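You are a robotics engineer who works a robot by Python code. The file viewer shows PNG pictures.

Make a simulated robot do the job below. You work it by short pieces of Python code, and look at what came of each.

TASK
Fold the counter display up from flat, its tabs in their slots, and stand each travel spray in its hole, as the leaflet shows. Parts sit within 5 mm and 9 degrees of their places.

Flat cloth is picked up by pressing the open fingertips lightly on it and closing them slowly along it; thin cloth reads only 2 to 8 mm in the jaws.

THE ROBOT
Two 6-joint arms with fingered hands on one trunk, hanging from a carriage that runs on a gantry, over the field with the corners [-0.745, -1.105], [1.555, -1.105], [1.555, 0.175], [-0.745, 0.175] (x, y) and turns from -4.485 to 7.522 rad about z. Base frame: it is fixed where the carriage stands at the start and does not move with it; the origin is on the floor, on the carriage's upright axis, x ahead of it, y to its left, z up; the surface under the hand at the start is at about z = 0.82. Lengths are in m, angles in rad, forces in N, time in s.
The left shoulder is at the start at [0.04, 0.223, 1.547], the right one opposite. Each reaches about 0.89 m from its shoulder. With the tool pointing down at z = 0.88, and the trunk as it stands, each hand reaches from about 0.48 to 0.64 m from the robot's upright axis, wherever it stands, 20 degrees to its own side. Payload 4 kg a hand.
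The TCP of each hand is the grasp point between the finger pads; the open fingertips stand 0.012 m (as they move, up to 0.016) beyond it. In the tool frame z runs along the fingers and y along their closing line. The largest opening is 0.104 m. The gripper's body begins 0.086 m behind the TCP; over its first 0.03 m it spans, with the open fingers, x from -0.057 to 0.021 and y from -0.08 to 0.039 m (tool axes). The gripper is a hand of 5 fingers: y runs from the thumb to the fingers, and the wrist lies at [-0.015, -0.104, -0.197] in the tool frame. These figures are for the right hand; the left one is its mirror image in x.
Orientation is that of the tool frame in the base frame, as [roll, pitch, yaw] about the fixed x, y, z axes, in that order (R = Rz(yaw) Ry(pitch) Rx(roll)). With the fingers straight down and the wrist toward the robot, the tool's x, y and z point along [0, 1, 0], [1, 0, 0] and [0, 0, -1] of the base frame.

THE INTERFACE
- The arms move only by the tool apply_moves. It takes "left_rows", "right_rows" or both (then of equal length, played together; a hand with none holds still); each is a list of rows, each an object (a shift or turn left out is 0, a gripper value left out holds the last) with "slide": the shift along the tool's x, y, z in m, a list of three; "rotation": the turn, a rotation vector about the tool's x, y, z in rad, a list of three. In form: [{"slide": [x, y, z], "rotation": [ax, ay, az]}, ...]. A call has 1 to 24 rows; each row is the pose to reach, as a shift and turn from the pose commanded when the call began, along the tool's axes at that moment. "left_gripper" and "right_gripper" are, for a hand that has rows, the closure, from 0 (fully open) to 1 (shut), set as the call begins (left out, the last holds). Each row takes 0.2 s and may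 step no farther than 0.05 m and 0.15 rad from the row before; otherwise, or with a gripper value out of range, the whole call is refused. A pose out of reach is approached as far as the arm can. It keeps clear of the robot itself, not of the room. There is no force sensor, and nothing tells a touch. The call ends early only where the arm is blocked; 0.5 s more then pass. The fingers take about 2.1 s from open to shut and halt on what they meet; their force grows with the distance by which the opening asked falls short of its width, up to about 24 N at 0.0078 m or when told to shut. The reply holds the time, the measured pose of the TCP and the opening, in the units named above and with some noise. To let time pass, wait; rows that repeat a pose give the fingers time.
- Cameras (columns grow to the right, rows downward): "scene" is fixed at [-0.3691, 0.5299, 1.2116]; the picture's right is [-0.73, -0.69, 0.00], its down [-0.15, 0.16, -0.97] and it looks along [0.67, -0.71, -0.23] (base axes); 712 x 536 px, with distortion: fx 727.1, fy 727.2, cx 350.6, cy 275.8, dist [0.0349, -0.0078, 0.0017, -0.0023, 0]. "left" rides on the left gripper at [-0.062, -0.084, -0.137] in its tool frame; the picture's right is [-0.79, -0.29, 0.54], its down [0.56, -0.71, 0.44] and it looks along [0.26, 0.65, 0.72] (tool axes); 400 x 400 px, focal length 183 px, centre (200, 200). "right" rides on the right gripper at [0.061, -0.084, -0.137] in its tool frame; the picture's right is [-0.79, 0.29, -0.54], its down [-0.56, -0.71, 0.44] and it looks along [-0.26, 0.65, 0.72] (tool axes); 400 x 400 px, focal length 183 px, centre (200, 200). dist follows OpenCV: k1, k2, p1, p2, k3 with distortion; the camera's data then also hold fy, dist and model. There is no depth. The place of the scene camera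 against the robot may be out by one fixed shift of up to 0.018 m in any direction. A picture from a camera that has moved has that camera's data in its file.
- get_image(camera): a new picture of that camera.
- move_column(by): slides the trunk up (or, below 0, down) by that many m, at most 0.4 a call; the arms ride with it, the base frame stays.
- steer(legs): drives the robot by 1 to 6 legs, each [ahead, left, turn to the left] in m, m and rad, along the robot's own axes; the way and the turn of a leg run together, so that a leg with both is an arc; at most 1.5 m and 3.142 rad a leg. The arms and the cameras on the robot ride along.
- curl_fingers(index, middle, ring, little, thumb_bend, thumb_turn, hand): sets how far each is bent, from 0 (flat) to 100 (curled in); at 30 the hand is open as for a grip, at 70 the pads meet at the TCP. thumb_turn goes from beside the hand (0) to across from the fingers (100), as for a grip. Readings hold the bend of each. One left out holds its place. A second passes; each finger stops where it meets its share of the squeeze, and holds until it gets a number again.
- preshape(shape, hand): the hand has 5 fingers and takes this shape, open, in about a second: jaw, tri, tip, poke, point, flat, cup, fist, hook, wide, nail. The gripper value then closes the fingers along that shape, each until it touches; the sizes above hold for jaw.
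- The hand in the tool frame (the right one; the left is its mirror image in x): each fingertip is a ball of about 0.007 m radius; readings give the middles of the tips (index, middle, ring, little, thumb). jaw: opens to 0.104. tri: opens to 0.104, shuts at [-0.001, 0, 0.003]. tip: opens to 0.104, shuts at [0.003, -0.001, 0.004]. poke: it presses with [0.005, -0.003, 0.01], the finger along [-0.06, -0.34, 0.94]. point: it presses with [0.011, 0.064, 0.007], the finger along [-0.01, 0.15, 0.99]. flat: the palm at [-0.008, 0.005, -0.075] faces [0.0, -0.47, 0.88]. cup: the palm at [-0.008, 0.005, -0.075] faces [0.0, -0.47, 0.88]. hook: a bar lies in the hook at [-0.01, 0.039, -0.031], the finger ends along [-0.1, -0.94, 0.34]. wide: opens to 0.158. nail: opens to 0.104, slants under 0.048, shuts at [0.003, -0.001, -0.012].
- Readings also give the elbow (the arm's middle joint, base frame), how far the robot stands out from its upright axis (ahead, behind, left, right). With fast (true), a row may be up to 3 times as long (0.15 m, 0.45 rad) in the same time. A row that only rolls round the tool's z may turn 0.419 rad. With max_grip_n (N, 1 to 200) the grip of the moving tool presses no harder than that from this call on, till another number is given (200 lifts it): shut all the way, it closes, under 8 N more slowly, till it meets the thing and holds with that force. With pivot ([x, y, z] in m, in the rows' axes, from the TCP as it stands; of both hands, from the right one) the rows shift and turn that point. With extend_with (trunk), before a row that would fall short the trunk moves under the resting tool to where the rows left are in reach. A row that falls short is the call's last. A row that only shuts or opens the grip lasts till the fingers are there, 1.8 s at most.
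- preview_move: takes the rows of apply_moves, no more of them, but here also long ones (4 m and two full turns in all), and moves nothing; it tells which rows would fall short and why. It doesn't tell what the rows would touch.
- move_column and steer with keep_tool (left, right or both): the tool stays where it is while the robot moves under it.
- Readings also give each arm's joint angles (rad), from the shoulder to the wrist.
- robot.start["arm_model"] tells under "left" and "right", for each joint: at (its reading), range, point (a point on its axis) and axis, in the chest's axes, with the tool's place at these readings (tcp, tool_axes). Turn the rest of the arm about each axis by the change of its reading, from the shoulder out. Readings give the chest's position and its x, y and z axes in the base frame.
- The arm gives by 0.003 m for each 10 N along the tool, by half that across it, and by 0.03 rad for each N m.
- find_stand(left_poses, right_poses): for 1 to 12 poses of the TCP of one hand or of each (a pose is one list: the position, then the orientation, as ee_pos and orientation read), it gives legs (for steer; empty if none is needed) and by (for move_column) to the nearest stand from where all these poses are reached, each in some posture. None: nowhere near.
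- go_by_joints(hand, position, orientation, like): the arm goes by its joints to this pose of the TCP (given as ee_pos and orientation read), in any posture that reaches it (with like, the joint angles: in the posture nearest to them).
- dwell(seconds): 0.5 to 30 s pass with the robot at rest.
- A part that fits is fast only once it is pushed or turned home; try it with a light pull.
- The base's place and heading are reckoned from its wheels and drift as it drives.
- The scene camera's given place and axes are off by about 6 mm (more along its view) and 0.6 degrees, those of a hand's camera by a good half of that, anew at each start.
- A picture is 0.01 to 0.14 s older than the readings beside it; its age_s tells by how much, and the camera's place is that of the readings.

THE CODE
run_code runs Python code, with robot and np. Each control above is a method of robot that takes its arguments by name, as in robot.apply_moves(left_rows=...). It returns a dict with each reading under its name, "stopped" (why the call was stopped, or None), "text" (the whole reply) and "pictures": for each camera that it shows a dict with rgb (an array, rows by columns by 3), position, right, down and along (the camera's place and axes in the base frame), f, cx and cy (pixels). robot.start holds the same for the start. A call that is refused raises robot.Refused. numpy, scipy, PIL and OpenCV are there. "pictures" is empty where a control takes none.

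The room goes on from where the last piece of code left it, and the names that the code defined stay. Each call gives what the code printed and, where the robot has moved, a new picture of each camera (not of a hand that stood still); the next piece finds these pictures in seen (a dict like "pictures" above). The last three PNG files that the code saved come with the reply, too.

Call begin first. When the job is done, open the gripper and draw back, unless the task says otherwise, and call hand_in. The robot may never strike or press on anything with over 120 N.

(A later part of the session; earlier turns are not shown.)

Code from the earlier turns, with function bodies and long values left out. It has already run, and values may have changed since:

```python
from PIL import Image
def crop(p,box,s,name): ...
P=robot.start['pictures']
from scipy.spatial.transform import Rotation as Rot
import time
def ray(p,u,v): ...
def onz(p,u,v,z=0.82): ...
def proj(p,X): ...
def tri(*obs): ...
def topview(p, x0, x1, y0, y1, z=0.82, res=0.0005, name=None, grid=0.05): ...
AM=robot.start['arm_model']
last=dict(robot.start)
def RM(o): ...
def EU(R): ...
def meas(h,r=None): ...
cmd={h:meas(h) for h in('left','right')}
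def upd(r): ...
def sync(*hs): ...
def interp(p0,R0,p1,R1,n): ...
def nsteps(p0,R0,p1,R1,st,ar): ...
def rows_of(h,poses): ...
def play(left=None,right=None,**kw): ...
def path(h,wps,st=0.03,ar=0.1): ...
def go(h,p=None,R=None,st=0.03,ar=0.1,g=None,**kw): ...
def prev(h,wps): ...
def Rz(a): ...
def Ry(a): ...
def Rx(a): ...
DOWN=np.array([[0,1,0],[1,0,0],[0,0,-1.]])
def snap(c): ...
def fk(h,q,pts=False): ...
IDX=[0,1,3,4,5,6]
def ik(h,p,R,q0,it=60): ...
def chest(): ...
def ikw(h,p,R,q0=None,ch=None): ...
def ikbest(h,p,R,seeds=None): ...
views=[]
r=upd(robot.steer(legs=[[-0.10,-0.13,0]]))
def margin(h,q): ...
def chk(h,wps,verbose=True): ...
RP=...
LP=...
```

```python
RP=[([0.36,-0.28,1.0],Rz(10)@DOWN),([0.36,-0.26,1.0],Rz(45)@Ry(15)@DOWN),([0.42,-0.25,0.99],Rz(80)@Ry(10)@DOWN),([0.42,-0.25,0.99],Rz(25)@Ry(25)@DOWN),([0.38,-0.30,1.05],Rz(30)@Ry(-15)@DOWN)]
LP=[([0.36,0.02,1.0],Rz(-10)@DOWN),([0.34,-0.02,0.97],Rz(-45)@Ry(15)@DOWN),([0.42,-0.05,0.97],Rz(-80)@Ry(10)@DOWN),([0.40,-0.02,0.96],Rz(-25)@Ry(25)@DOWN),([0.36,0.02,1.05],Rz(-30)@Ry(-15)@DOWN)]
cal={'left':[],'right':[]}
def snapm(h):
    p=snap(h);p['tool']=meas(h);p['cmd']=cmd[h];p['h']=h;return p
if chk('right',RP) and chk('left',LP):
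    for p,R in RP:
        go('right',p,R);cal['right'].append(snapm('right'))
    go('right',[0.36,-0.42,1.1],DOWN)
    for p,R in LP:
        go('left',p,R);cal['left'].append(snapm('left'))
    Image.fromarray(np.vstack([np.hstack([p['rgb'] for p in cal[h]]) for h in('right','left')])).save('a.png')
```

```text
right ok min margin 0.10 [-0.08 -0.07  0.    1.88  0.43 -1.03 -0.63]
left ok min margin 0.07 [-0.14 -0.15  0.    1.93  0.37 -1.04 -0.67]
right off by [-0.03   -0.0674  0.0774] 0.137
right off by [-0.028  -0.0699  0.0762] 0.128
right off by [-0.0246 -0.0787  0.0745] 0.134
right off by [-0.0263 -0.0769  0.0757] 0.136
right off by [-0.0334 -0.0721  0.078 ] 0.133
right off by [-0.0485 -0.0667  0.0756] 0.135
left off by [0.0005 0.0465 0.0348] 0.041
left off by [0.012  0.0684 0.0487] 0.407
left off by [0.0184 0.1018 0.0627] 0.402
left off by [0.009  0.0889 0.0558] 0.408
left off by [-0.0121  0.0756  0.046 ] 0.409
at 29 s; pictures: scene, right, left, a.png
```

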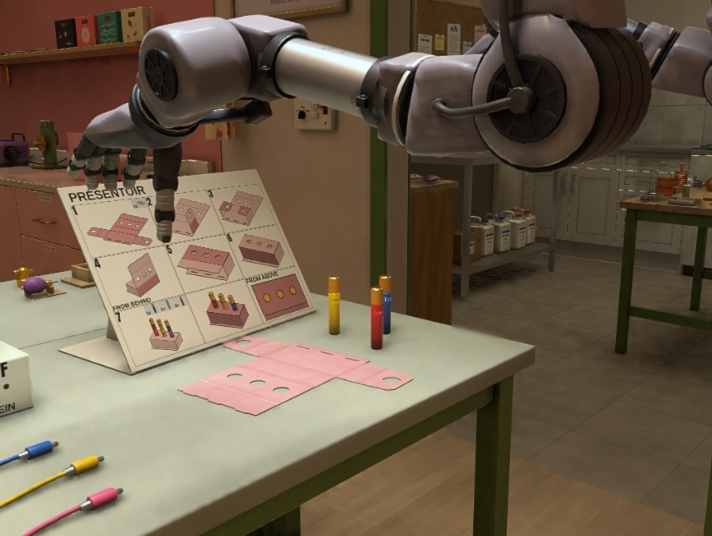

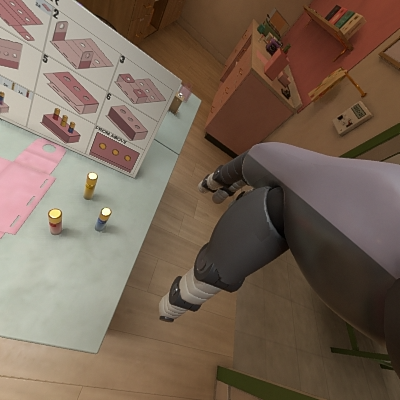

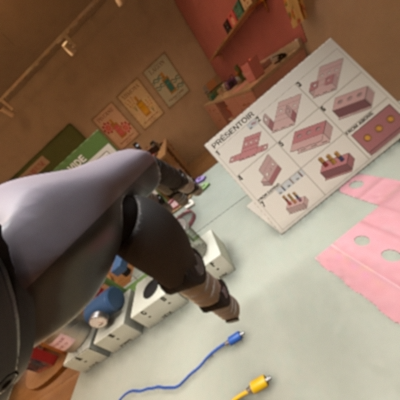

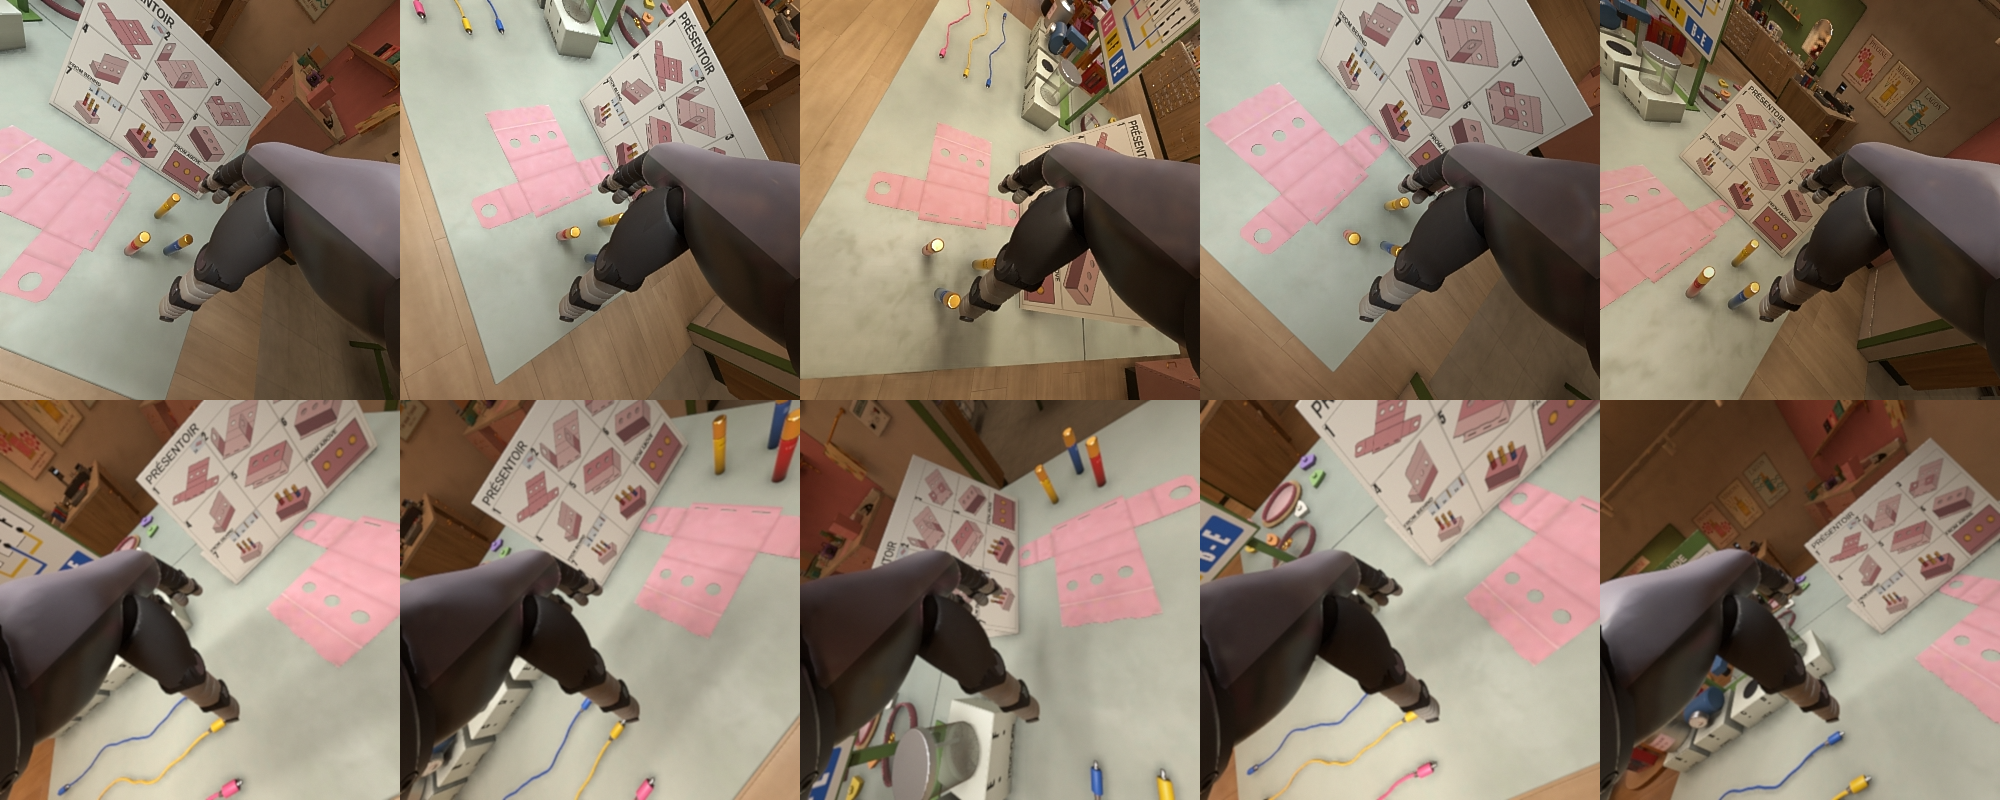

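```python
print(last['text'])
sync()
class Short(Exception): pass
def play(left=None,right=None,check=True,tol=0.012,**kw):
    d={h:list(v) for h,v in(('left',left),('right',right)) if v is not None}
    n=max(len(v) for v in d.values())
    for v in d.values(): v+= [v[-1]]*(n-len(v))
    for i in range(0,n,24):
        a={h+'_rows':rows_of(h,v[i:i+24]) for h,v in d.items()}
        if check:
            t=robot.preview_move(**a)['text']
            if 'fall short' in t: raise Short(t)
        r=upd(robot.apply_moves(**a,**kw))
        bad=bool(r.get('stopped')) or 'short' in r['text']
        for h,v in d.items():
            cmd[h]=v[i:i+24][-1]
            p,R=meas(h)
            e=np.linalg.norm(p-cmd[h][0]);ea=Rot.from_matrix(R.T@cmd[h][1]).magnitude()
            if e>0.004 or ea>0.04: print(h,'off by',p-cmd[h][0],round(ea,3))
            if e>tol or ea>0.1: bad=True
        if bad:
            sync(*d.keys());raise Short(r['text'])
    return r
prev('right',[([0.36,-0.42,1.1],DOWN)])
prev('right',[([0.36,-0.28,1.0],Rz(10)@DOWN)])
for h in cal:
    for p in cal[h]: print(h,p['tool'][0], (p['tool'][1].T@(p['position']-p['tool'][0])), p['tool'][1].T@p['along'])
```

```text
taken
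every row is in reach
right fingertips at the last pose, as now bent (base frame): [[0.419, -0.41, 1.097], [0.42, -0.431, 1.096], [0.42, -0.452, 1.1], [0.416, -0.476, 1.118], [0.302, -0.421, 1.098]]
right hand would fall short: row 1 (row 1: the arm would meet the robot's body; short by 0.074 m and 0.087 rad; no clear posture reaches the last pose from here; it does with the tool turned by [0.157, 0.209, 0.0] rad about the base axes; with extend_with the robot looks for a place from which the rows are in reach)
right fingertips at the last pose, as now bent (base frame): [[0.416, -0.26, 0.997], [0.421, -0.281, 0.996], [0.425, -0.301, 1.0], [0.425, -0.326, 1.018], [0.303, -0.291, 0.998]]
left [0.3605 0.0665 1.0348] [-0.0608 -0.0834 -0.1367] [0.2578 0.6479 0.7168]
left [0.352  0.0484 1.0187] [-0.0612 -0.0859 -0.136 ] [0.2578 0.6483 0.7165]
left [0.4384 0.0518 1.0327] [-0.0634 -0.0846 -0.1374] [0.2566 0.6461 0.7189]
left [0.409  0.0689 1.0158] [-0.06   -0.0843 -0.1377] [0.2571 0.646  0.7187]
left [0.3479 0.0956 1.096 ] [-0.0615 -0.0838 -0.1383] [0.2591 0.6475 0.7166]
right [ 0.33   -0.3474  1.0774] [ 0.0613 -0.0862 -0.1371] [-0.2562  0.6468  0.7183]
right [ 0.332  -0.3299  1.0762] [ 0.0605 -0.0851 -0.1354] [-0.2578  0.6467  0.7179]
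right [ 0.3954 -0.3287  1.0645] [ 0.0621 -0.0856 -0.1379] [-0.2584  0.6485  0.716 ]
right [ 0.3937 -0.3269  1.0657] [ 0.0619 -0.0841 -0.1362] [-0.2554  0.648   0.7175]
right [ 0.3466 -0.3721  1.128 ] [ 0.061  -0.0847 -0.1356] [-0.2563  0.6468  0.7184]
at 29 s; pictures: scene
```

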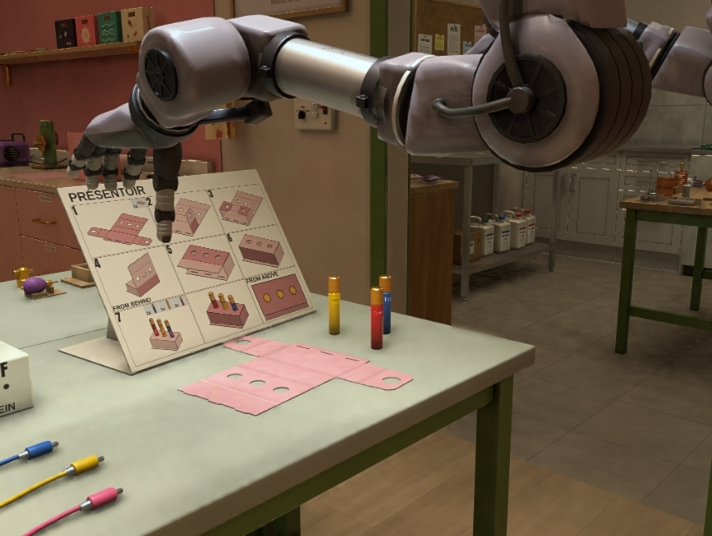

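```python
from scipy.optimize import least_squares
from scipy.ndimage import map_coordinates
a=[snap('right') for i in range(3)]
print([p['position'] for p in a],[p['along'] for p in a])
# blank frame: origin = middle of the back hinge, u along the length, v toward the back panel
G0=dict(L=0.0742,D=0.086,sv0=-0.0015,sv1=-0.0725,tip=0.1685,hu=0.1475,hv=-0.0375,hr=0.0135,tv=0.0843,tp=0.045,tr=0.011,fv=0.165)
def edges(G):
    pts=[];nrm=[]
    def seg(a,b,n,k):
        for t in np.linspace(0,1,k): pts.append(np.array(a)*(1-t)+np.array(b)*t);nrm.append(n)
    def circ(c,r,k=12):
        for t in np.arange(k)*2*np.pi/k:
            d=np.array([np.cos(t),np.sin(t)]);pts.append(np.array(c)+r*d);nrm.append(-d)
    L=G['L']
    seg((-L+.006,-G['D']),(L-.006,-G['D']),(0,-1),14)
    for s in(1,-1):
        seg((s*L,.008),(s*L,0.155),(s,0),14)
        seg((s*.082,G['sv0']),(s*.115,G['sv0']),(0,1),5)
        seg((s*.082,G['sv1']),(s*.115,G['sv1']),(0,-1),5)
        circ((s*G['hu'],G['hv']),G['hr'])
    seg((-G['tip'],-.02),(-G['tip'],-.055),(-1,0),6)
    for k in(-1,0,1): circ((k*G['tp'],G['tv']),G['tr'])
    return np.array(pts),np.array(nrm,float)
def b2w(B,uv,z=None):
    c,s=np.cos(B[2]),np.sin(B[2]);uv=np.atleast_2d(uv)
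    return np.stack([B[0]+c*uv[:,0]-s*uv[:,1],B[1]+s*uv[:,0]+c*uv[:,1],np.full(len(uv),B[3] if z is None else z)],1)
def corr(p,c):
    A=np.array([p['right'],p['down'],p['along']]).T
    q=dict(p);q['position']=p['position']+A@c[:3];A=A@Rot.from_rotvec(c[3:6]).as_matrix()
    q['right'],q['down'],q['along']=A.T;return q
def pinkness(p):
    im=p['rgb'].astype(float);return (im[...,0]-im[...,1])/(im.mean(2)+20)
def findedges(p,W,W2,rng=4):
    pk=pinkness(p);u=proj(p,W);n=proj(p,W2)-u;n/=np.linalg.norm(n,axis=1)[:,None]
    ts=np.arange(-rng-1,rng+1.01,0.25);out=[]
    H,Wd=pk.shape;br=p['rgb'].astype(float).mean(2)
    for i in range(len(u)):
        xy=u[i]+ts[:,None]*n[i]
        if xy.min()<1 or xy[:,0].max()>Wd-2 or xy[:,1].max()>H-2: continue
        # pixel centres at +0.5
        f=map_coordinates(pk,[xy[:,1]-.5,xy[:,0]-.5],order=1);b=map_coordinates(br,[xy[:,1]-.5,xy[:,0]-.5],order=1)
        hi,lo=f[:4].mean(),f[-4:].mean()
        if hi-lo<0.15 or b.min()<70 or lo>0.12: continue
        m=(hi+lo)/2;k=np.where((f[:-1]>=m)&(f[1:]<m))[0]
        if len(k)!=1: continue
        k=k[0];t=ts[k]+0.25*(f[k]-m)/(f[k]-f[k+1])
        out.append((i,u[i]+t*n[i],n[i]))
    return out
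keys=list(G0)[:-1]
allv=[('right',p) for p in cal['right']+views+[P['right']]]+[('left',p) for p in cal['left']]
def unpack(x):
    G=dict(G0);G.update(zip(keys,x[4:4+len(keys)]));o=4+len(keys)
    return x[:4],G,{'right':x[o:o+6],'left':x[o+6:o+12]},x[o+12:o+15]
x=np.r_[0.399,-0.176,np.radians(5.8),0.825,[G0[k] for k in keys],np.zeros(15)]
def BB(B,i,d):
    return B+np.r_[d,0] if 5<=i<8 else B
for it,rng in enumerate((5,4,3,3)):
    B,G,C,d=unpack(x);E,N=edges(G)
    obs=[findedges(corr(p,C[h]),b2w(BB(B,i,d),E),b2w(BB(B,i,d),E+N*1e-3),rng) for i,(h,p) in enumerate(allv)]
    def res(x):
        B,G,C,d=unpack(x);E,N=edges(G);r=[]
        for i,((h,p),ob) in enumerate(zip(allv,obs)):
            if not ob: continue
            u=proj(corr(p,C[h]),b2w(BB(B,i,d),E[[o[0] for o in ob]]))
            r+=list(((u-np.array([o[1] for o in ob]))*np.array([o[2] for o in ob])).sum(1))
        for h in C: r+=list(C[h][:3]/0.003*.5)+list(C[h][3:]/0.006*.5)
        r+=list(d/0.003*.5)
        return np.array(r)
    s=least_squares(res,x,loss='soft_l1',f_scale=0.5,x_scale=0.001);x=s.x
    print([len(o) for o in obs],np.sqrt(np.mean(s.fun**2)))
B,G,C,d=unpack(x);print(B,np.degrees(B[2]),{k:round(v,4) for k,v in G.items()},C,d)
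print(np.sqrt(np.diag(np.linalg.inv(s.jac.T@s.jac)))*0.5)
```

```text
[array([ 0.235 , -0.4159,  1.3118]), array([ 0.235 , -0.4159,  1.3118]), array([ 0.235 , -0.4159,  1.3118])] [array([ 0.61  , -0.3381, -0.7166]), array([ 0.61  , -0.3381, -0.7166]), array([ 0.61  , -0.3381, -0.7166])]
[110, 120, 121, 124, 88, 106, 121, 33, 84, 104, 118, 81, 51] 0.4062945211362644
[112, 125, 126, 128, 89, 108, 122, 33, 86, 105, 121, 83, 53] 0.349496952421944
[113, 126, 128, 128, 91, 110, 123, 33, 86, 106, 123, 83, 54] 0.3326964880123427
[113, 126, 128, 128, 91, 110, 123, 33, 86, 106, 123, 83, 54] 0.3333234639681044
[ 0.4005 -0.1787  0.1132  0.8205] 6.485415363957966 {'L': np.float64(0.0753), 'D': np.float64(0.0854), 'sv0': np.float64(0.0012), 'sv1': np.float64(-0.07), 'tip': np.float64(0.1695), 'hu': np.float64(0.1475), 'hv': np.float64(-0.0345), 'hr': np.float64(0.0126), 'tv': np.float64(0.0853), 'tp': np.float64(0.0449), 'tr': np.float64(0.0107), 'fv': 0.165} {'right': array([ 0.0007,  0.0039,  0.0051,  0.0101, -0.0043, -0.0071]), 'left': array([-0.0014, -0.0028, -0.001 , -0.0157, -0.0025,  0.0006])} [ 0.0006 -0.0013  0.0008]
[0.0002 0.0003 0.0009 0.0003 0.0001 0.0003 0.0003 0.0003 0.0002 0.0001 0.0003 0.0001 0.0003 0.0001 0.     0.0004 0.0006 0.0005 0.0013 0.001  0.0008 0.0006
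 0.0008 0.0006 0.0017 0.0016 0.0013 0.0002 0.0002 0.0009]
at 29 s; pictures: none, as the robot has not moved
```

```python
CAL=C;GG=G
def pv(h,wps):
    return robot.preview_move(**{h+'_rows':rows_of(h,[(np.array(p,float),R) for p,R in wps])})['text']
c,Cc=chest()
t=time.time()
for q1 in(-0.2,0.1,0.3,0.5,0.7,0.9):
    s=''
    for q2 in(0.0,-0.1,-0.15,-0.2,-0.25,-0.3,-0.38):
        q=[q1,q2,0,1.5-q1*0.6,0,-1.0,0]
        p,R=fk('right',q)
        tx=pv('right',[(c+Cc@p,Cc@R)])
        s+=' %5.2f:%s'%(q2,'ok  ' if 'every row' in tx else 'body' if 'body' in tx else 'x   ')
    print(q1,s)
print(time.time()-t)
```

```text
-0.2   0.00:ok   -0.10:ok   -0.15:ok   -0.20:body -0.25:body -0.30:body -0.38:body
0.1   0.00:ok   -0.10:ok   -0.15:ok   -0.20:ok   -0.25:body -0.30:body -0.38:body
0.3   0.00:ok   -0.10:ok   -0.15:ok   -0.20:body -0.25:body -0.30:body -0.38:body
0.5   0.00:ok   -0.10:ok   -0.15:ok   -0.20:ok   -0.25:ok   -0.30:body -0.38:body
0.7   0.00:ok   -0.10:ok   -0.15:ok   -0.20:ok   -0.25:ok   -0.30:ok   -0.38:body
0.9   0.00:ok   -0.10:ok   -0.15:ok   -0.20:ok   -0.25:ok   -0.30:ok   -0.38:body
9.23040223121643
at 29 s; pictures: scene
```

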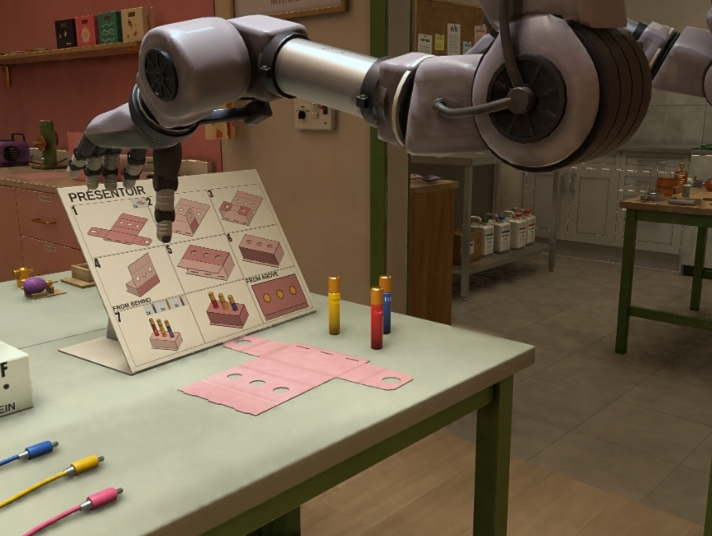

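```python
def truepose(h,p=None):
    # tool pose from the (noise-free) camera data
    p=p or snap(h)
    A=np.array([p['right'],p['down'],p['along']]).T
    R=A@CAMR[h].T;u,_,vt=np.linalg.svd(R);R=u@vt
    return p['position']-R@CAMP[h],R
CAMP={};CAMR={}
for h in cal:
    CAMP[h]=np.mean([p['tool'][1].T@(p['position']-p['tool'][0]) for p in cal[h]],0)
    CAMR[h]=np.mean([p['tool'][1].T@np.array([p['right'],p['down'],p['along']]).T for p in cal[h]],0)
print(CAMP,CAMR)
M=np.diag([-1,1,1.])
CAMP['right']=np.array([0.0614,-0.0845,-0.137]);CAMP['left']=M@CAMP['right']
go('left',[0.37,0.12,1.0],Rz(-30)@DOWN)
print(truepose('left'),cmd['left'])
upd(robot.preshape(shape='nail',hand='left'))
ims=[]
for g in(0,0.4,0.55,0.7,0.85,1.0):
    play(left=[cmd['left']],left_gripper=g)
    print(g,last['left_grip_width'],last['left_bend'],last['left_fingertips'])
    if g in(0,0.55,0.85):
        s_=snap('scene');l_=snap('left');u=proj(s_,cmd['left'][0])[0].astype(int)
        ims.append(np.vstack([np.array(Image.fromarray(s_['rgb']).crop((u[0]-75,u[1]-110,u[0]+75,u[1]+40)).resize((600,600),Image.LANCZOS)),np.array(Image.fromarray(l_['rgb']).crop((100,140,300,340)).resize((600,600),Image.LANCZOS))]))
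Image.fromarray(np.hstack(ims)).save('a.png')
```

```text
{'left': array([-0.0614, -0.0844, -0.1372]), 'right': array([ 0.0614, -0.0851, -0.1364])} {'left': array([[-0.7888,  0.558 ,  0.2577],
       [-0.2879, -0.7059,  0.6472],
       [ 0.543 ,  0.4363,  0.7175]]), 'right': array([[-0.7884, -0.559 , -0.2568],
       [ 0.2891, -0.7053,  0.6473],
       [-0.543 ,  0.4361,  0.7176]])}
(array([0.3692, 0.1212, 1.0008]), array([[ 0.4995,  0.8663,  0.0077],
       [ 0.8663, -0.4995, -0.0011],
       [ 0.0029,  0.0072, -1.    ]])) (array([0.37, 0.12, 1.  ]), array([[ 0.5  ,  0.866,  0.   ],
       [ 0.866, -0.5  ,  0.   ],
       [-0.   ,  0.   , -1.   ]]))
0 0.099 [32.0, 93.0, 95.0, 96.0, 30.0, 98.0] [[-0.0105, 0.0576, 0.003], [0.0095, -0.0024, -0.0462], [0.0257, -0.0071, -0.0551], [0.0422, -0.0101, -0.0606], [-0.0004, -0.0595, 0.0017]]
0.4 0.0646 [59.0, 95.0, 97.0, 98.0, 50.0, 100.0] [[-0.0078, 0.0256, -0.0032], [0.0098, -0.0038, -0.051], [0.0261, -0.007, -0.0585], [0.0428, -0.0098, -0.0654], [0.0007, -0.0271, -0.0022]]
0.55 0.0442 [61.0, 93.0, 95.0, 96.0, 39.0, 100.0] [[-0.0093, 0.029, -0.011], [0.0102, -0.0038, -0.0467], [0.026, -0.0073, -0.0557], [0.0423, -0.0099, -0.0615], [-0.0009, -0.0309, -0.0127]]
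0.7 0.0305 [70.0, 93.0, 95.0, 96.0, 50.0, 100.0] [[-0.0082, 0.022, -0.0122], [0.0102, -0.0038, -0.0467], [0.026, -0.0073, -0.0557], [0.0422, -0.0102, -0.062], [-0.0007, -0.0229, -0.0127]]
0.85 0.0152 [73.0, 93.0, 95.0, 96.0, 50.0, 100.0] [[-0.0073, 0.0139, -0.0116], [0.0102, -0.0038, -0.0467], [0.026, -0.0073, -0.0557], [0.0422, -0.0099, -0.0612], [-0.0012, -0.0158, -0.0133]]
1.0 0.0001 [76.0, 93.0, 95.0, 96.0, 56.0, 100.0] [[-0.0068, 0.0034, -0.0117], [0.0104, -0.0042, -0.0479], [0.0254, -0.007, -0.056], [0.0425, -0.01, -0.0626], [0.0003, -0.007, -0.0132]]
at 39 s; pictures: scene, left, a.png
```

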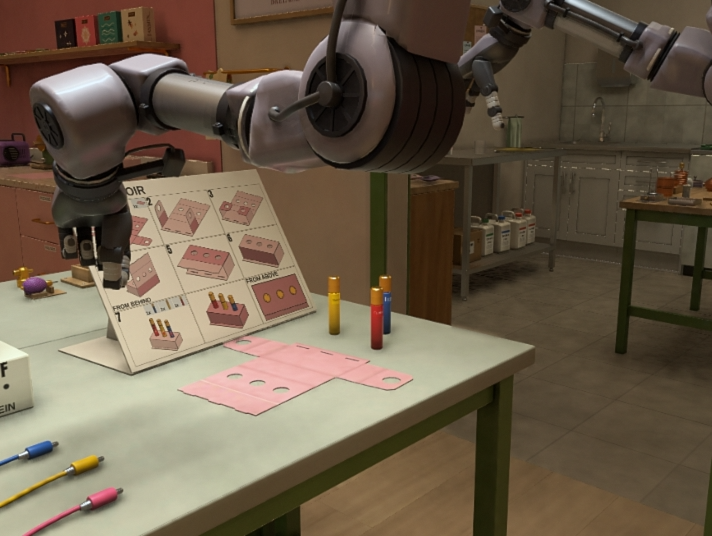

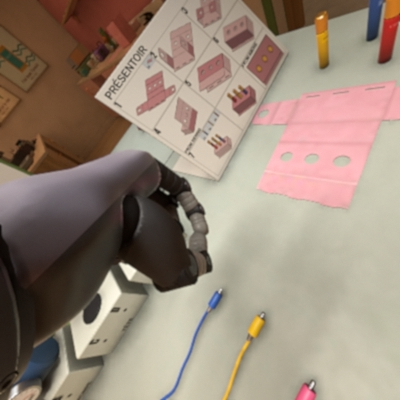

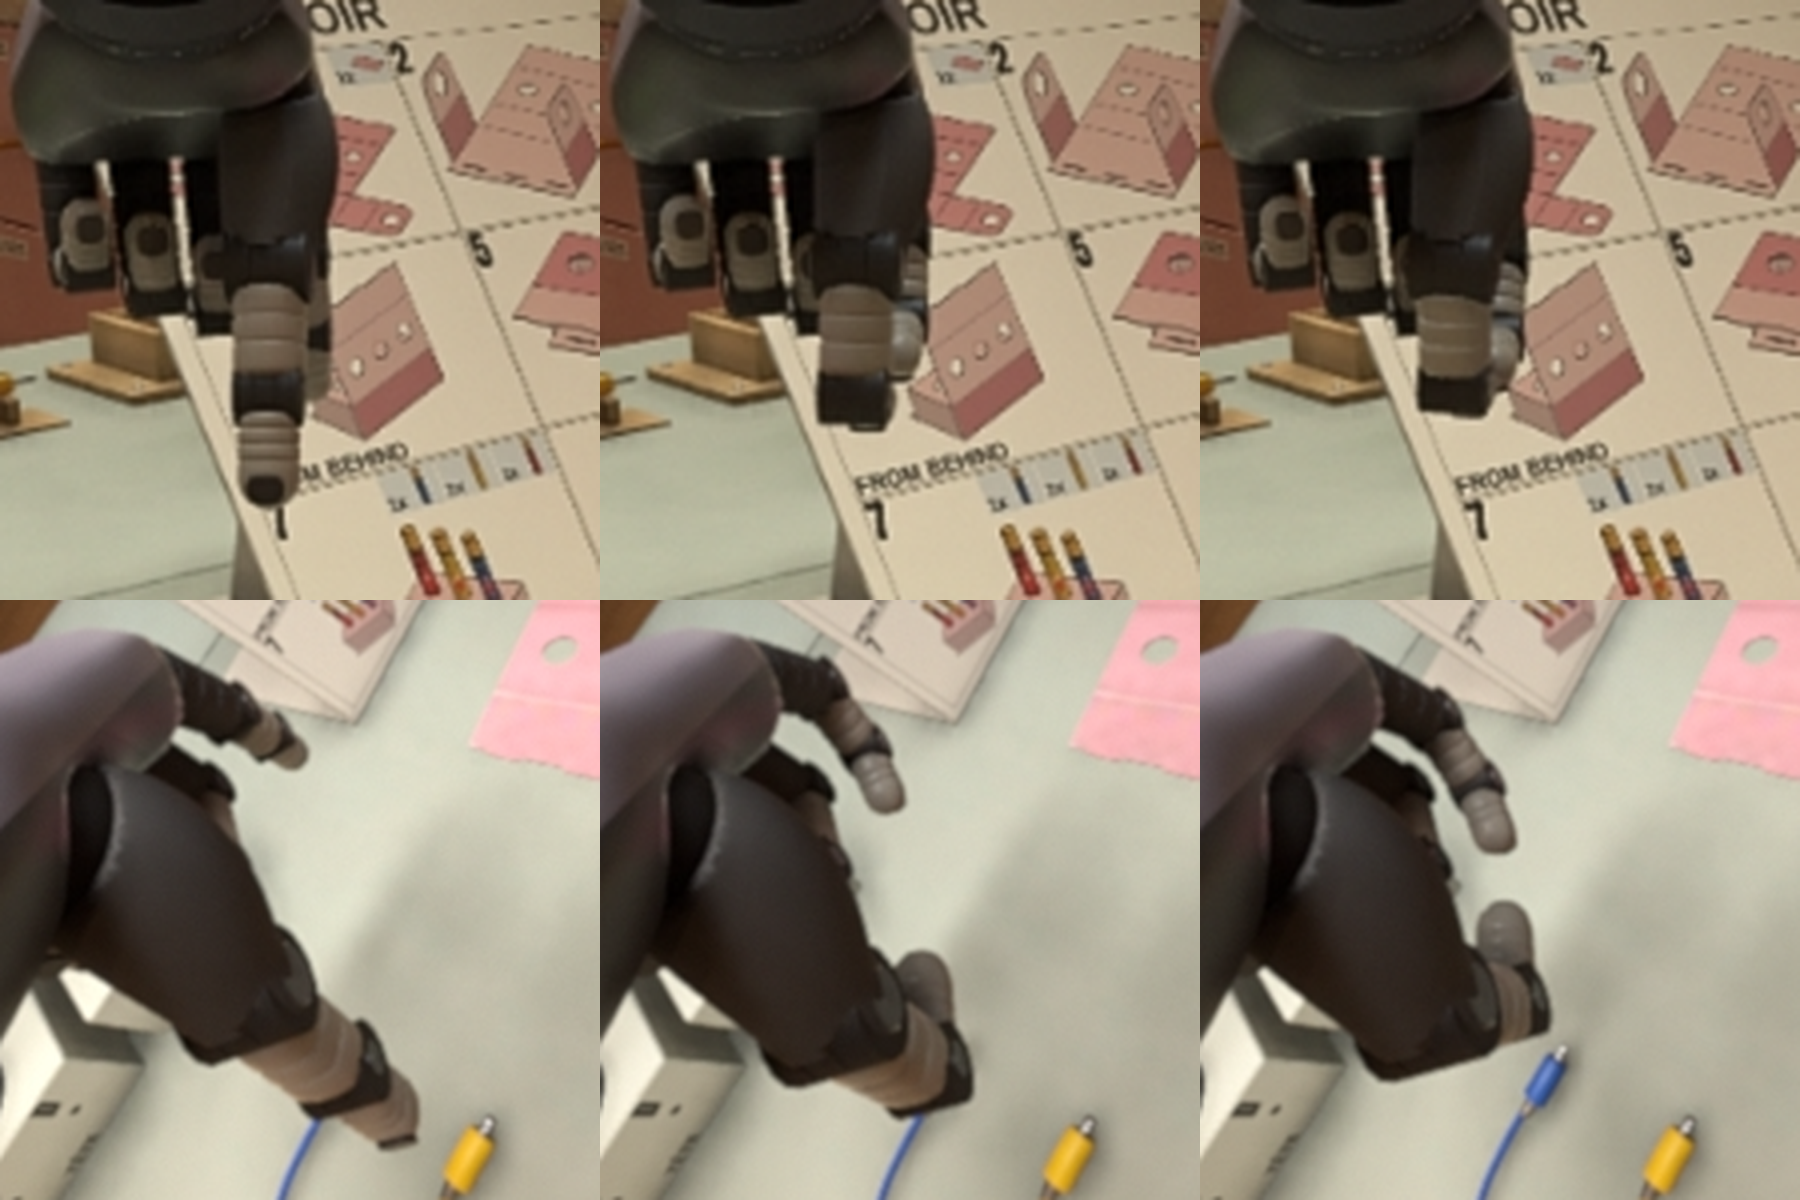

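```python
def skew(a): return np.array([[0,-a[2],a[1]],[a[2],0,-a[0]],[-a[1],a[0],0]])
KM={}
for h in AM:
    m=AM[h];ax=[np.array(m['axis'][i])/np.linalg.norm(m['axis'][i]) for i in IDX]
    KM[h]=dict(ax=ax,K=[skew(a) for a in ax],K2=[skew(a)@skew(a) for a in ax],pt=[np.array(m['point'][i]) for i in IDX],at=np.array(m['at'])[IDX],tcp=np.array(m['tcp']),T=np.array(m['tool_axes']).T,rg=np.array(m['range']))
I3=np.eye(3)
def fk(h,q,pts=False):
    m=KM[h];R=I3;t=np.zeros(3);ax=[];po=[];d=np.asarray(q)[IDX]-m['at'];s=np.sin(d);c=1-np.cos(d)
    for i in range(6):
        p=m['pt'][i];w=R@p+t;ax.append(R@m['ax'][i]);po.append(w)
        R=R@(I3+s[i]*m['K'][i]+c[i]*m['K2'][i]);t=w-R@p
    return (R@m['tcp']+t,R@m['T'],np.array(ax),np.array(po)) if pts else (R@m['tcp']+t,R@m['T'])
def rlog(R):
    v=np.array([R[2,1]-R[1,2],R[0,2]-R[2,0],R[1,0]-R[0,1]])/2;s=np.linalg.norm(v)
    return v if s<1e-9 else v/s*np.arctan2(s,(np.trace(R)-1)/2)
def ik(h,p,R,q0,it=30):
    q=np.array(q0,float);rg=KM[h]['rg'].copy();rg[1,0]=-0.8
    for k in range(it):
        P_,Rt,ax,po=fk(h,q,True)
        e=np.concatenate([p-P_,0.3*rlog(R@Rt.T)])
        if e@e<4e-8: break
        d=P_-po
        J=np.array([ax[:,1]*d[:,2]-ax[:,2]*d[:,1],ax[:,2]*d[:,0]-ax[:,0]*d[:,2],ax[:,0]*d[:,1]-ax[:,1]*d[:,0],*(0.3*ax.T)])
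        dq=J.T@np.linalg.solve(J@J.T+1e-4*np.eye(6),e)
        dq*=min(1,0.5/np.abs(dq).max())
        q[IDX]+=dq;q=np.clip(q,rg[:,0],rg[:,1])
    return q,np.linalg.norm(e)
def margin(h,q):
    rg=KM[h]['rg'];m=np.minimum(q-rg[:,0],rg[:,1]-q)
    m[1]=q[1]-np.interp(q[0],[0.35,0.5,0.7],[-0.17,-0.25,-0.30])
    m[3]=min(m[3],(q[3]-0.45)*0.6);m[5]=min(m[5],(-q[5]-0.1)*0.7)
    return m[IDX].min()
Q0=[0.3,0.1,0,1.4,0,-1.1,0]
def standscore(s,poses):
    c=np.array([s[0],s[1],s[2]]);C_=Rz(s[3]);mm=9
    for h,ps in poses.items():
        q=Q0
        for p,R in ps:
            q,e=ik(h,C_.T@(np.array(p)-c),C_.T@R,q)
            if e>1e-3: return -1-e
            mm=min(mm,margin(h,q))
    return mm
def beststand(poses,xs,ys,zs,hs=(0,),top=6):
    out=[(standscore((x,y,z,hd),poses),x,y,z,hd) for x in xs for y in ys for z in zs for hd in hs]
    out.sort(reverse=True)
    for o in out[:top]: print(np.round(o,3))
    return out
ps={'right':[([0.398,-0.16,0.83],Rz(96)@DOWN),([0.34,-0.08,0.83],Rz(80)@DOWN),([0.36,-0.05,0.83],DOWN),([0.36,-0.05,0.98],DOWN)]}
t=time.time()
o=beststand(ps,[-0.2,-0.15,-0.1,-0.05],[0.05,0.1,0.15],[1.35,1.4,1.45,1.5]);print(time.time()-t)
ps={'left':[([0.398,-0.16,0.83],Rz(6)@DOWN),([0.34,-0.08,0.83],Rz(-10)@DOWN),([0.36,-0.05,0.83],Rz(-90)@DOWN)]}
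o=beststand(ps,[-0.2,-0.15,-0.1,-0.05],[-0.3,-0.35,-0.4],[1.35,1.4,1.45,1.5])
topview(corr(cal['right'][2],CAL['right']),0.15,0.65,-0.45,0.35,z=0.82,res=0.0008,name='a.png')
```

```text
[-0.111 -0.15   0.15   1.35   0.   ]
[-0.136 -0.1    0.15   1.4    0.   ]
[-0.146 -0.05   0.15   1.45   0.   ]
[-0.174 -0.1    0.15   1.35   0.   ]
[-0.199 -0.05   0.15   1.4    0.   ]
[-0.252 -0.05   0.15   1.35   0.   ]
0.337022066116333
[ 0.084 -0.05  -0.4    1.5    0.   ]
[ 0.079 -0.1   -0.4    1.45   0.   ]
[ 0.078 -0.15  -0.4    1.4    0.   ]
[ 0.068 -0.05  -0.4    1.45   0.   ]
[ 0.066 -0.15  -0.4    1.35   0.   ]
[ 0.065 -0.1   -0.4    1.4    0.   ]
at 39 s; pictures: a.png
```

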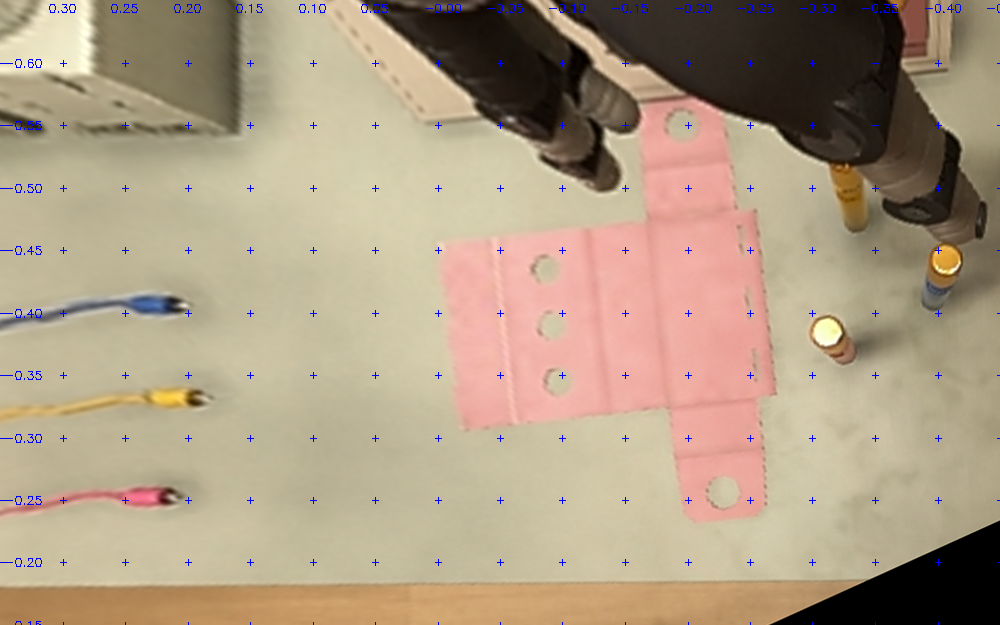

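```python
ps={'right':[([0.398,-0.16,0.83],Rz(96)@DOWN),([0.34,-0.08,0.83],Rz(80)@DOWN),([0.36,-0.05,0.83],DOWN),([0.36,-0.05,0.98],DOWN)]}
o=beststand(ps,[-0.2,-0.15,-0.1,-0.05],[0.0,0.1,0.15],[1.35,1.4,1.45,1.5],(-15,0,15,30))
print()
ps={'right':[([0.398,-0.16,0.83],Rz(66)@DOWN),([0.34,-0.08,0.83],Rz(60)@DOWN),([0.36,-0.05,0.83],Rz(18)@DOWN),([0.36,-0.05,0.98],Rz(18)@DOWN),([0.36,-0.05,0.83],Rz(66)@DOWN)]}
o=beststand(ps,[-0.2,-0.15,-0.1,-0.05],[0.0,0.1,0.15],[1.35,1.4,1.45,1.5],(-15,0,15,30))
print()
for x in(0.4,0.45,0.5,0.55,0.6,0.65):
    for dz in(-0.7,-0.6,-0.5):
        print(x,dz,' | '.join(' '.join('%5.2f'%standscore((0,0,0,0),{'right':[([x,y,dz],Rz(yaw)@Ry(-tl)@DOWN)]}) for y in(0,-0.05,-0.1)) for yaw,tl in((30,0),(60,0),(90,0),(45,30),(70,30),(90,30))))
```

```text
[ 0.349 -0.15   0.1    1.45  30.   ]
[ 0.336 -0.2    0.1    1.4   30.   ]
[ 0.298 -0.1    0.15   1.45  30.   ]
[ 0.293 -0.1    0.1    1.45  30.   ]
[ 0.282 -0.2    0.1    1.35  30.   ]
[ 0.277 -0.1    0.1    1.5   30.   ]

[ 0.391 -0.2    0.15   1.35  15.   ]
[ 0.391 -0.2    0.15   1.4   30.   ]
[ 0.385 -0.15   0.1    1.45  30.   ]
[ 0.378 -0.2    0.1    1.45  30.   ]
[ 0.378 -0.2    0.1    1.4   30.   ]
[ 0.355 -0.15   0.15   1.45  30.   ]

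0.4 -0.7 -0.26 -0.17 -0.08 | -0.17 -0.08  0.02 | -0.12 -0.04  0.05 |  0.02  0.11  0.21 |  0.09  0.16  0.13 | -1.03 -1.02 -1.03
0.4 -0.6 -0.41 -0.30 -0.17 | -0.29 -0.18 -0.05 | -0.22 -0.11  0.00 | -0.11  0.02  0.16 |  0.02  0.14  0.26 |  0.05  0.15  0.26
0.4 -0.5 -0.62 -0.47 -0.30 | -0.45 -0.30 -0.13 | -0.34 -0.20 -0.05 | -0.26 -0.08  0.11 | -0.06  0.11  0.28 |  0.01  0.15  0.29
0.45 -0.7 -0.22 -0.14 -0.05 | -0.14 -0.06  0.03 | -1.01 -0.02  0.06 |  0.04  0.12  0.21 | -1.02 -1.01 -1.02 | -1.05 -1.05 -1.05
0.45 -0.6 -0.35 -0.25 -0.13 | -0.24 -0.14 -0.02 | -0.17 -0.08  0.02 | -0.08  0.04  0.16 |  0.04  0.14  0.25 |  0.08  0.17  0.26
0.45 -0.5 -0.51 -0.38 -0.24 | -0.36 -0.23 -0.08 | -0.26 -0.15 -0.02 | -0.21 -0.06  0.11 | -0.03  0.12  0.26 |  0.03  0.15  0.27
0.5 -0.7 -0.17 -0.11 -0.03 | -1.01  0.02  0.09 | -1.05 -1.04 -1.04 | -1.01 -1.01 -1.00 | -1.04 -1.04 -1.04 | -1.08 -1.08 -1.08
0.5 -0.6 -0.29 -0.20 -0.10 | -0.19 -0.10  0.00 | -0.05  0.01  0.10 | -0.06  0.05  0.16 |  0.06  0.15  0.24 | -1.01 -1.01 -1.01
0.5 -0.5 -0.42 -0.31 -0.18 | -0.29 -0.17 -0.05 | -0.17 -0.07  0.03 | -0.17 -0.03  0.12 |  0.00  0.12  0.25 |  0.08  0.18  0.29
0.55 -0.7 -1.02 -1.01 -0.13 | -1.06 -1.05 -1.04 | -1.10 -1.08 -1.07 | -1.06 -1.05 -1.04 | -1.08 -1.07 -1.07 | -1.11 -1.11 -1.12
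0.55 -0.6 -0.24 -0.16 -0.07 | -0.07 -0.01  0.07 | -1.01 -1.00 -0.01 | -0.03  0.07  0.17 |  0.02  0.05 -0.05 | -1.04 -1.04 -1.05
0.55 -0.5 -0.34 -0.24 -0.13 | -0.19 -0.10  0.00 | -0.04  0.04  0.13 | -0.12 -0.00  0.13 |  0.03  0.13  0.24 |  0.18  0.23  0.21
0.6 -0.7 -1.06 -1.05 -1.05 | -1.08 -1.07 -1.08 | -1.13 -1.12 -1.11 | -1.10 -1.09 -1.08 | -1.11 -1.10 -1.10 | -1.15 -1.14 -1.15
0.6 -0.6 -0.09 -0.03  0.03 | -1.01 -0.08  0.04 | -1.07 -1.05 -1.05 |  0.07  0.14  0.22 | -1.04 -1.04 -1.04 | -1.08 -1.08 -1.09
0.6 -0.5 -0.21 -0.14 -0.05 | -0.06  0.02  0.11 | -0.01  0.10  0.14 | -0.08  0.02  0.14 |  0.14  0.23  0.30 | -1.03 -1.03 -1.03
0.65 -0.7 -1.10 -1.09 -1.08 | -1.13 -1.12 -1.11 | -1.17 -1.16 -1.15 | -1.16 -1.14 -1.13 | -1.15 -1.14 -1.14 | -1.18 -1.18 -1.18
0.65 -0.6 -1.03 -1.08 -1.01 | -1.06 -1.05 -1.05 | -1.11 -1.10 -1.09 | -1.04 -1.06 -1.06 | -1.08 -1.06 -1.07 | -1.12 -1.12 -1.12
0.65 -0.5 -0.09 -0.02  0.05 |  0.00  0.09  0.16 | -1.06 -1.05 -1.04 |  0.02  0.11  0.20 | -1.02 -1.01 -1.02 | -1.07 -1.07 -1.08
at 39 s; pictures: none, as the robot has not moved
```

```python
ps={'left':[([0.398,-0.16,0.83],Rz(6)@DOWN),([0.34,-0.08,0.83],Rz(-10)@DOWN),([0.36,-0.05,0.83],Rz(-90)@DOWN),([0.36,-0.05,0.98],Rz(-90)@DOWN)]}
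o=beststand(ps,[-0.15,-0.125,-0.1],[-0.34,-0.37,-0.4],[1.4,1.45],(-24,))
def basepose():
    c,C_=chest();return c[0],c[1],np.arctan2(C_[1,0],C_[0,0])
def resync(*hs):
    for h in hs or('left','right'): cmd[h]=truepose(h)
def drive(x,y,hd,**kw):
    x0,y0,h0=basepose();dh=np.radians(hd)-h0
    d=Rz(-np.degrees(h0))@np.array([x-x0,y-y0,0])
    legs=[]
    if np.linalg.norm(d)>0.003: legs.append([float(d[0]),float(d[1]),0])
    if abs(dh)>0.01: legs.append([0,0,float(dh)])
    r=upd(robot.steer(legs=legs,**kw));resync();print('base',np.round(basepose(),4),last['chest position']);return r
def column(z,**kw):
    r=upd(robot.move_column(by=float(z-last['chest position'][2]),**kw));resync();return r
upd(robot.preshape(shape='jaw',hand='left'))
go('left',[0.33,0.26,1.13],Rz(10)@DOWN,g=0)
go('right',[0.32,-0.45,1.17],Rz(10)@DOWN)
drive(-0.125,-0.37,-24);column(1.44)
print(cmd)
```

```text
[  0.384  -0.15   -0.37    1.4   -24.   ]
[  0.359  -0.15   -0.34    1.4   -24.   ]
[  0.332  -0.15   -0.34    1.45  -24.   ]
[  0.316  -0.15   -0.37    1.45  -24.   ]
[  0.316  -0.125  -0.34    1.45  -24.   ]
[  0.3    -0.125  -0.37    1.45  -24.   ]
base [-0.1266 -0.3659 -0.4188] [-0.1266, -0.3659, 1.5468]
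{'left': (array([ 0.4252, -0.1856,  1.0282]), array([[ 0.2458,  0.9693,  0.0036],
       [ 0.9693, -0.2458, -0.0026],
       [-0.0016,  0.0042, -1.    ]])), 'right': (array([ 0.1285, -0.8305,  1.064 ]), array([[ 0.2413,  0.9704, -0.0073],
       [ 0.9705, -0.2413,  0.002 ],
       [ 0.0002, -0.0076, -1.    ]]))}
at 48 s; pictures: scene, right, left
```

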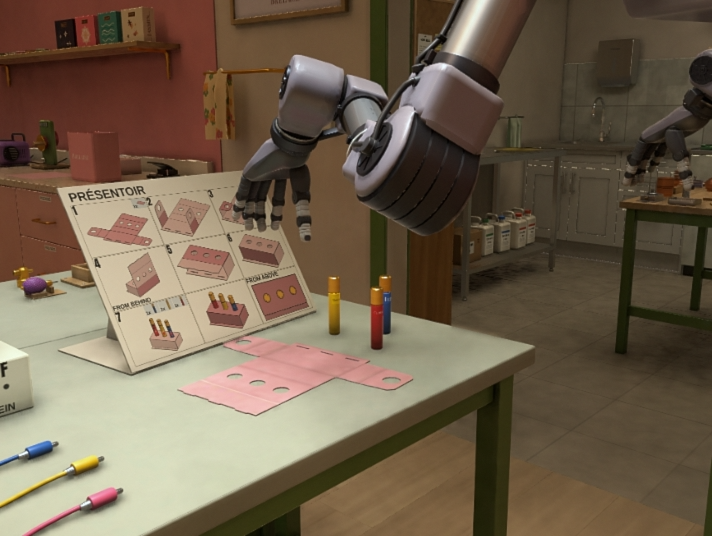

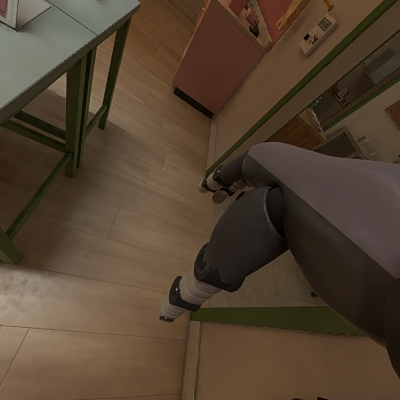

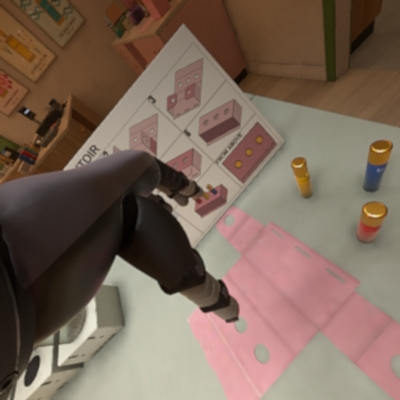

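```python
def cp(h):
    p=snap(h);q=corr(p,CAL[h]);q['tool']=truepose(h,p);q['h']=h;return q
def fitblank(ps,B0,sel=None,fitz=False,rngs=(8,5,3,3)):
    E,N=edges(GG)
    if sel is not None: k=sel(E);E,N=E[k],N[k]
    B=np.array(B0,float)
    for rng in rngs:
        obs=[findedges(p,b2w(B,E),b2w(B,E+N*1e-3),rng) for p in ps]
        def res(x):
            Bx=x if fitz else np.r_[x,B0[3]];r=[]
            for p,ob in zip(ps,obs):
                if not ob: continue
                u=proj(p,b2w(Bx,E[[o[0] for o in ob]]))
                r+=list(((u-np.array([o[1] for o in ob]))*np.array([o[2] for o in ob])).sum(1))
            return np.array(r)
        s=least_squares(res,B if fitz else B[:3],loss='soft_l1',f_scale=0.5,x_scale=0.001)
        B=s.x if fitz else np.r_[s.x,B0[3]]
    print('fit',B,'deg %.2f'%np.degrees(B[2]),[len(o) for o in obs],'rms %.2f'%np.sqrt(np.mean(s.fun**2)))
    return B
def tips(h,T=None):
    p,R=T or truepose(h);return p+np.array(last[h+'_fingertips'])@R.T
go('left',[0.398,-0.155,0.90],Rz(6)@DOWN)
pl=cp('left');B=fitblank([pl],[0.4005,-0.1787,0.1132,0.8205])
Rw=Rz(np.degrees(B[2]))@DOWN
p0=b2w(B,[0,0.012])[0]
for z in(0.845,0.840,0.837,0.835,0.834,0.833,0.832,0.831,0.830):
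    go('left',[p0[0],p0[1],z],Rw)
    T=truepose('left');e=T[0]-cmd['left'][0]
    print(z,e*1000,rlog(cmd['left'][1].T@T[1])*1000,tips('left',T)[:,2],last['left_bend'])
    if z==0.840: e0=e[2]
    if z<0.84 and e[2]-e0>0.0007: break
```

```text
left off by [-0.0003 -0.001  -0.0047] 0.004
fit [ 0.4005 -0.1804  0.1117  0.8205] deg 6.40 [74] rms 0.52
0.845 [-0.6018 -3.0931 -1.2021] [ 1.615  -2.705  -3.0039] [0.8395 0.8396 0.8424 0.8603 0.8414] [31.0, 30.0, 30.0, 32.0, 30.0, 98.0]
0.84 [-0.7502 -1.4271 -2.2417] [ 1.5885 -3.3916 -2.4731] [0.8335 0.8335 0.8364 0.8542 0.8354] [31.0, 30.0, 30.0, 32.0, 30.0, 98.0]
0.837 [-2.9971 -0.3524 -1.8809] [ 2.7058 -2.494  -0.7766] [0.8308 0.8308 0.8337 0.8515 0.8328] [31.0, 30.0, 30.0, 32.0, 30.0, 98.0]
0.835 [-1.8812 -0.5899 -0.8769] [ 0.4731 -2.2329 -1.9775] [0.8299 0.83   0.8328 0.8507 0.8317] [31.0, 30.0, 30.0, 32.0, 30.0, 98.0]
at 53 s; pictures: scene, left
```

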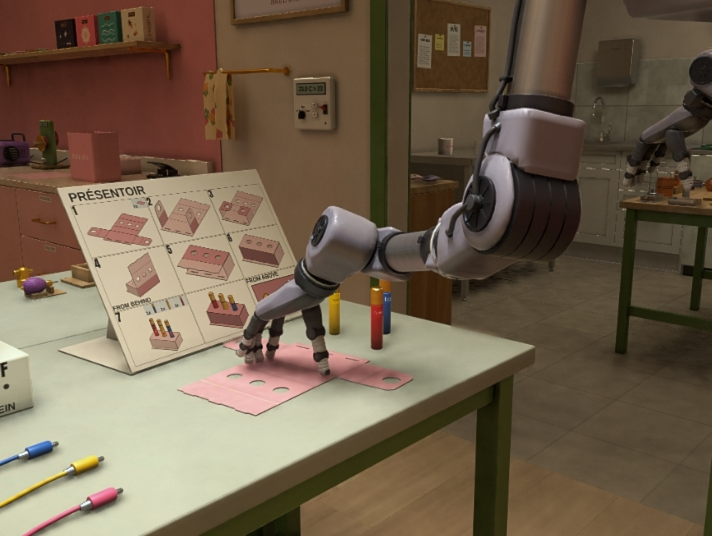

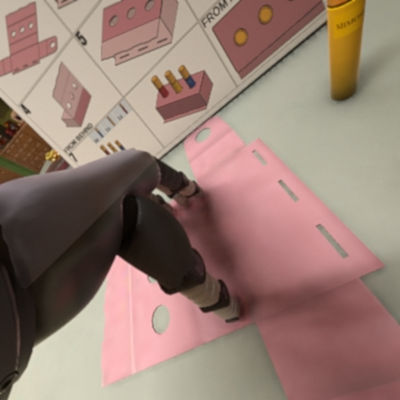

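```python
for i in range(6):
    upd(robot.dwell(seconds=0.5));T=truepose('left')
    c,C_=chest();pf,Rf=fk('left',last['left_joint angles'])
    print(last['clock'],(T[0]-cmd['left'][0])*1000,(meas('left')[0]-cmd['left'][0])*1000,(c+C_@pf-cmd['left'][0])*1000,c,last['left_fingertips'][0])
```

```text
53.0 [-1.9332 -0.6215 -0.9586] [-2.7411  0.2329 -0.3   ] [-1.6251 -0.3767 -1.639 ] [-0.126  -0.3659  1.44  ] [-0.0108, 0.0558, 0.0042]
53.5 [-2.0286 -0.6277 -0.9593] [-2.7411  0.1329 -0.4   ] [-1.3693 -0.1308 -1.4514] [-0.1259 -0.3659  1.44  ] [-0.0108, 0.0558, 0.0042]
54.0 [-2.0286 -0.6277 -0.9593] [-2.7411  0.2329 -0.4   ] [-1.3693 -0.1308 -1.4514] [-0.1259 -0.3659  1.44  ] [-0.0108, 0.0558, 0.0042]
54.5 [-2.1623 -0.5231 -1.3321] [-2.9411  0.2329 -0.7   ] [-1.5251 -0.3767 -1.639 ] [-0.1259 -0.3659  1.44  ] [-0.0108, 0.0558, 0.0042]
55.1 [-2.0707 -0.6064 -1.4915] [-2.7411  0.2329 -0.8   ] [-1.3649 -0.3972 -2.0717] [-0.1259 -0.3659  1.44  ] [-0.0108, 0.0558, 0.0042]
55.6 [-1.6807 -0.5543 -0.9022] [-2.4411  0.2329 -0.3   ] [-0.7595 -0.5394 -1.1121] [-0.1259 -0.3659  1.44  ] [-0.0108, 0.0558, 0.0042]
at 56 s; pictures: scene
```

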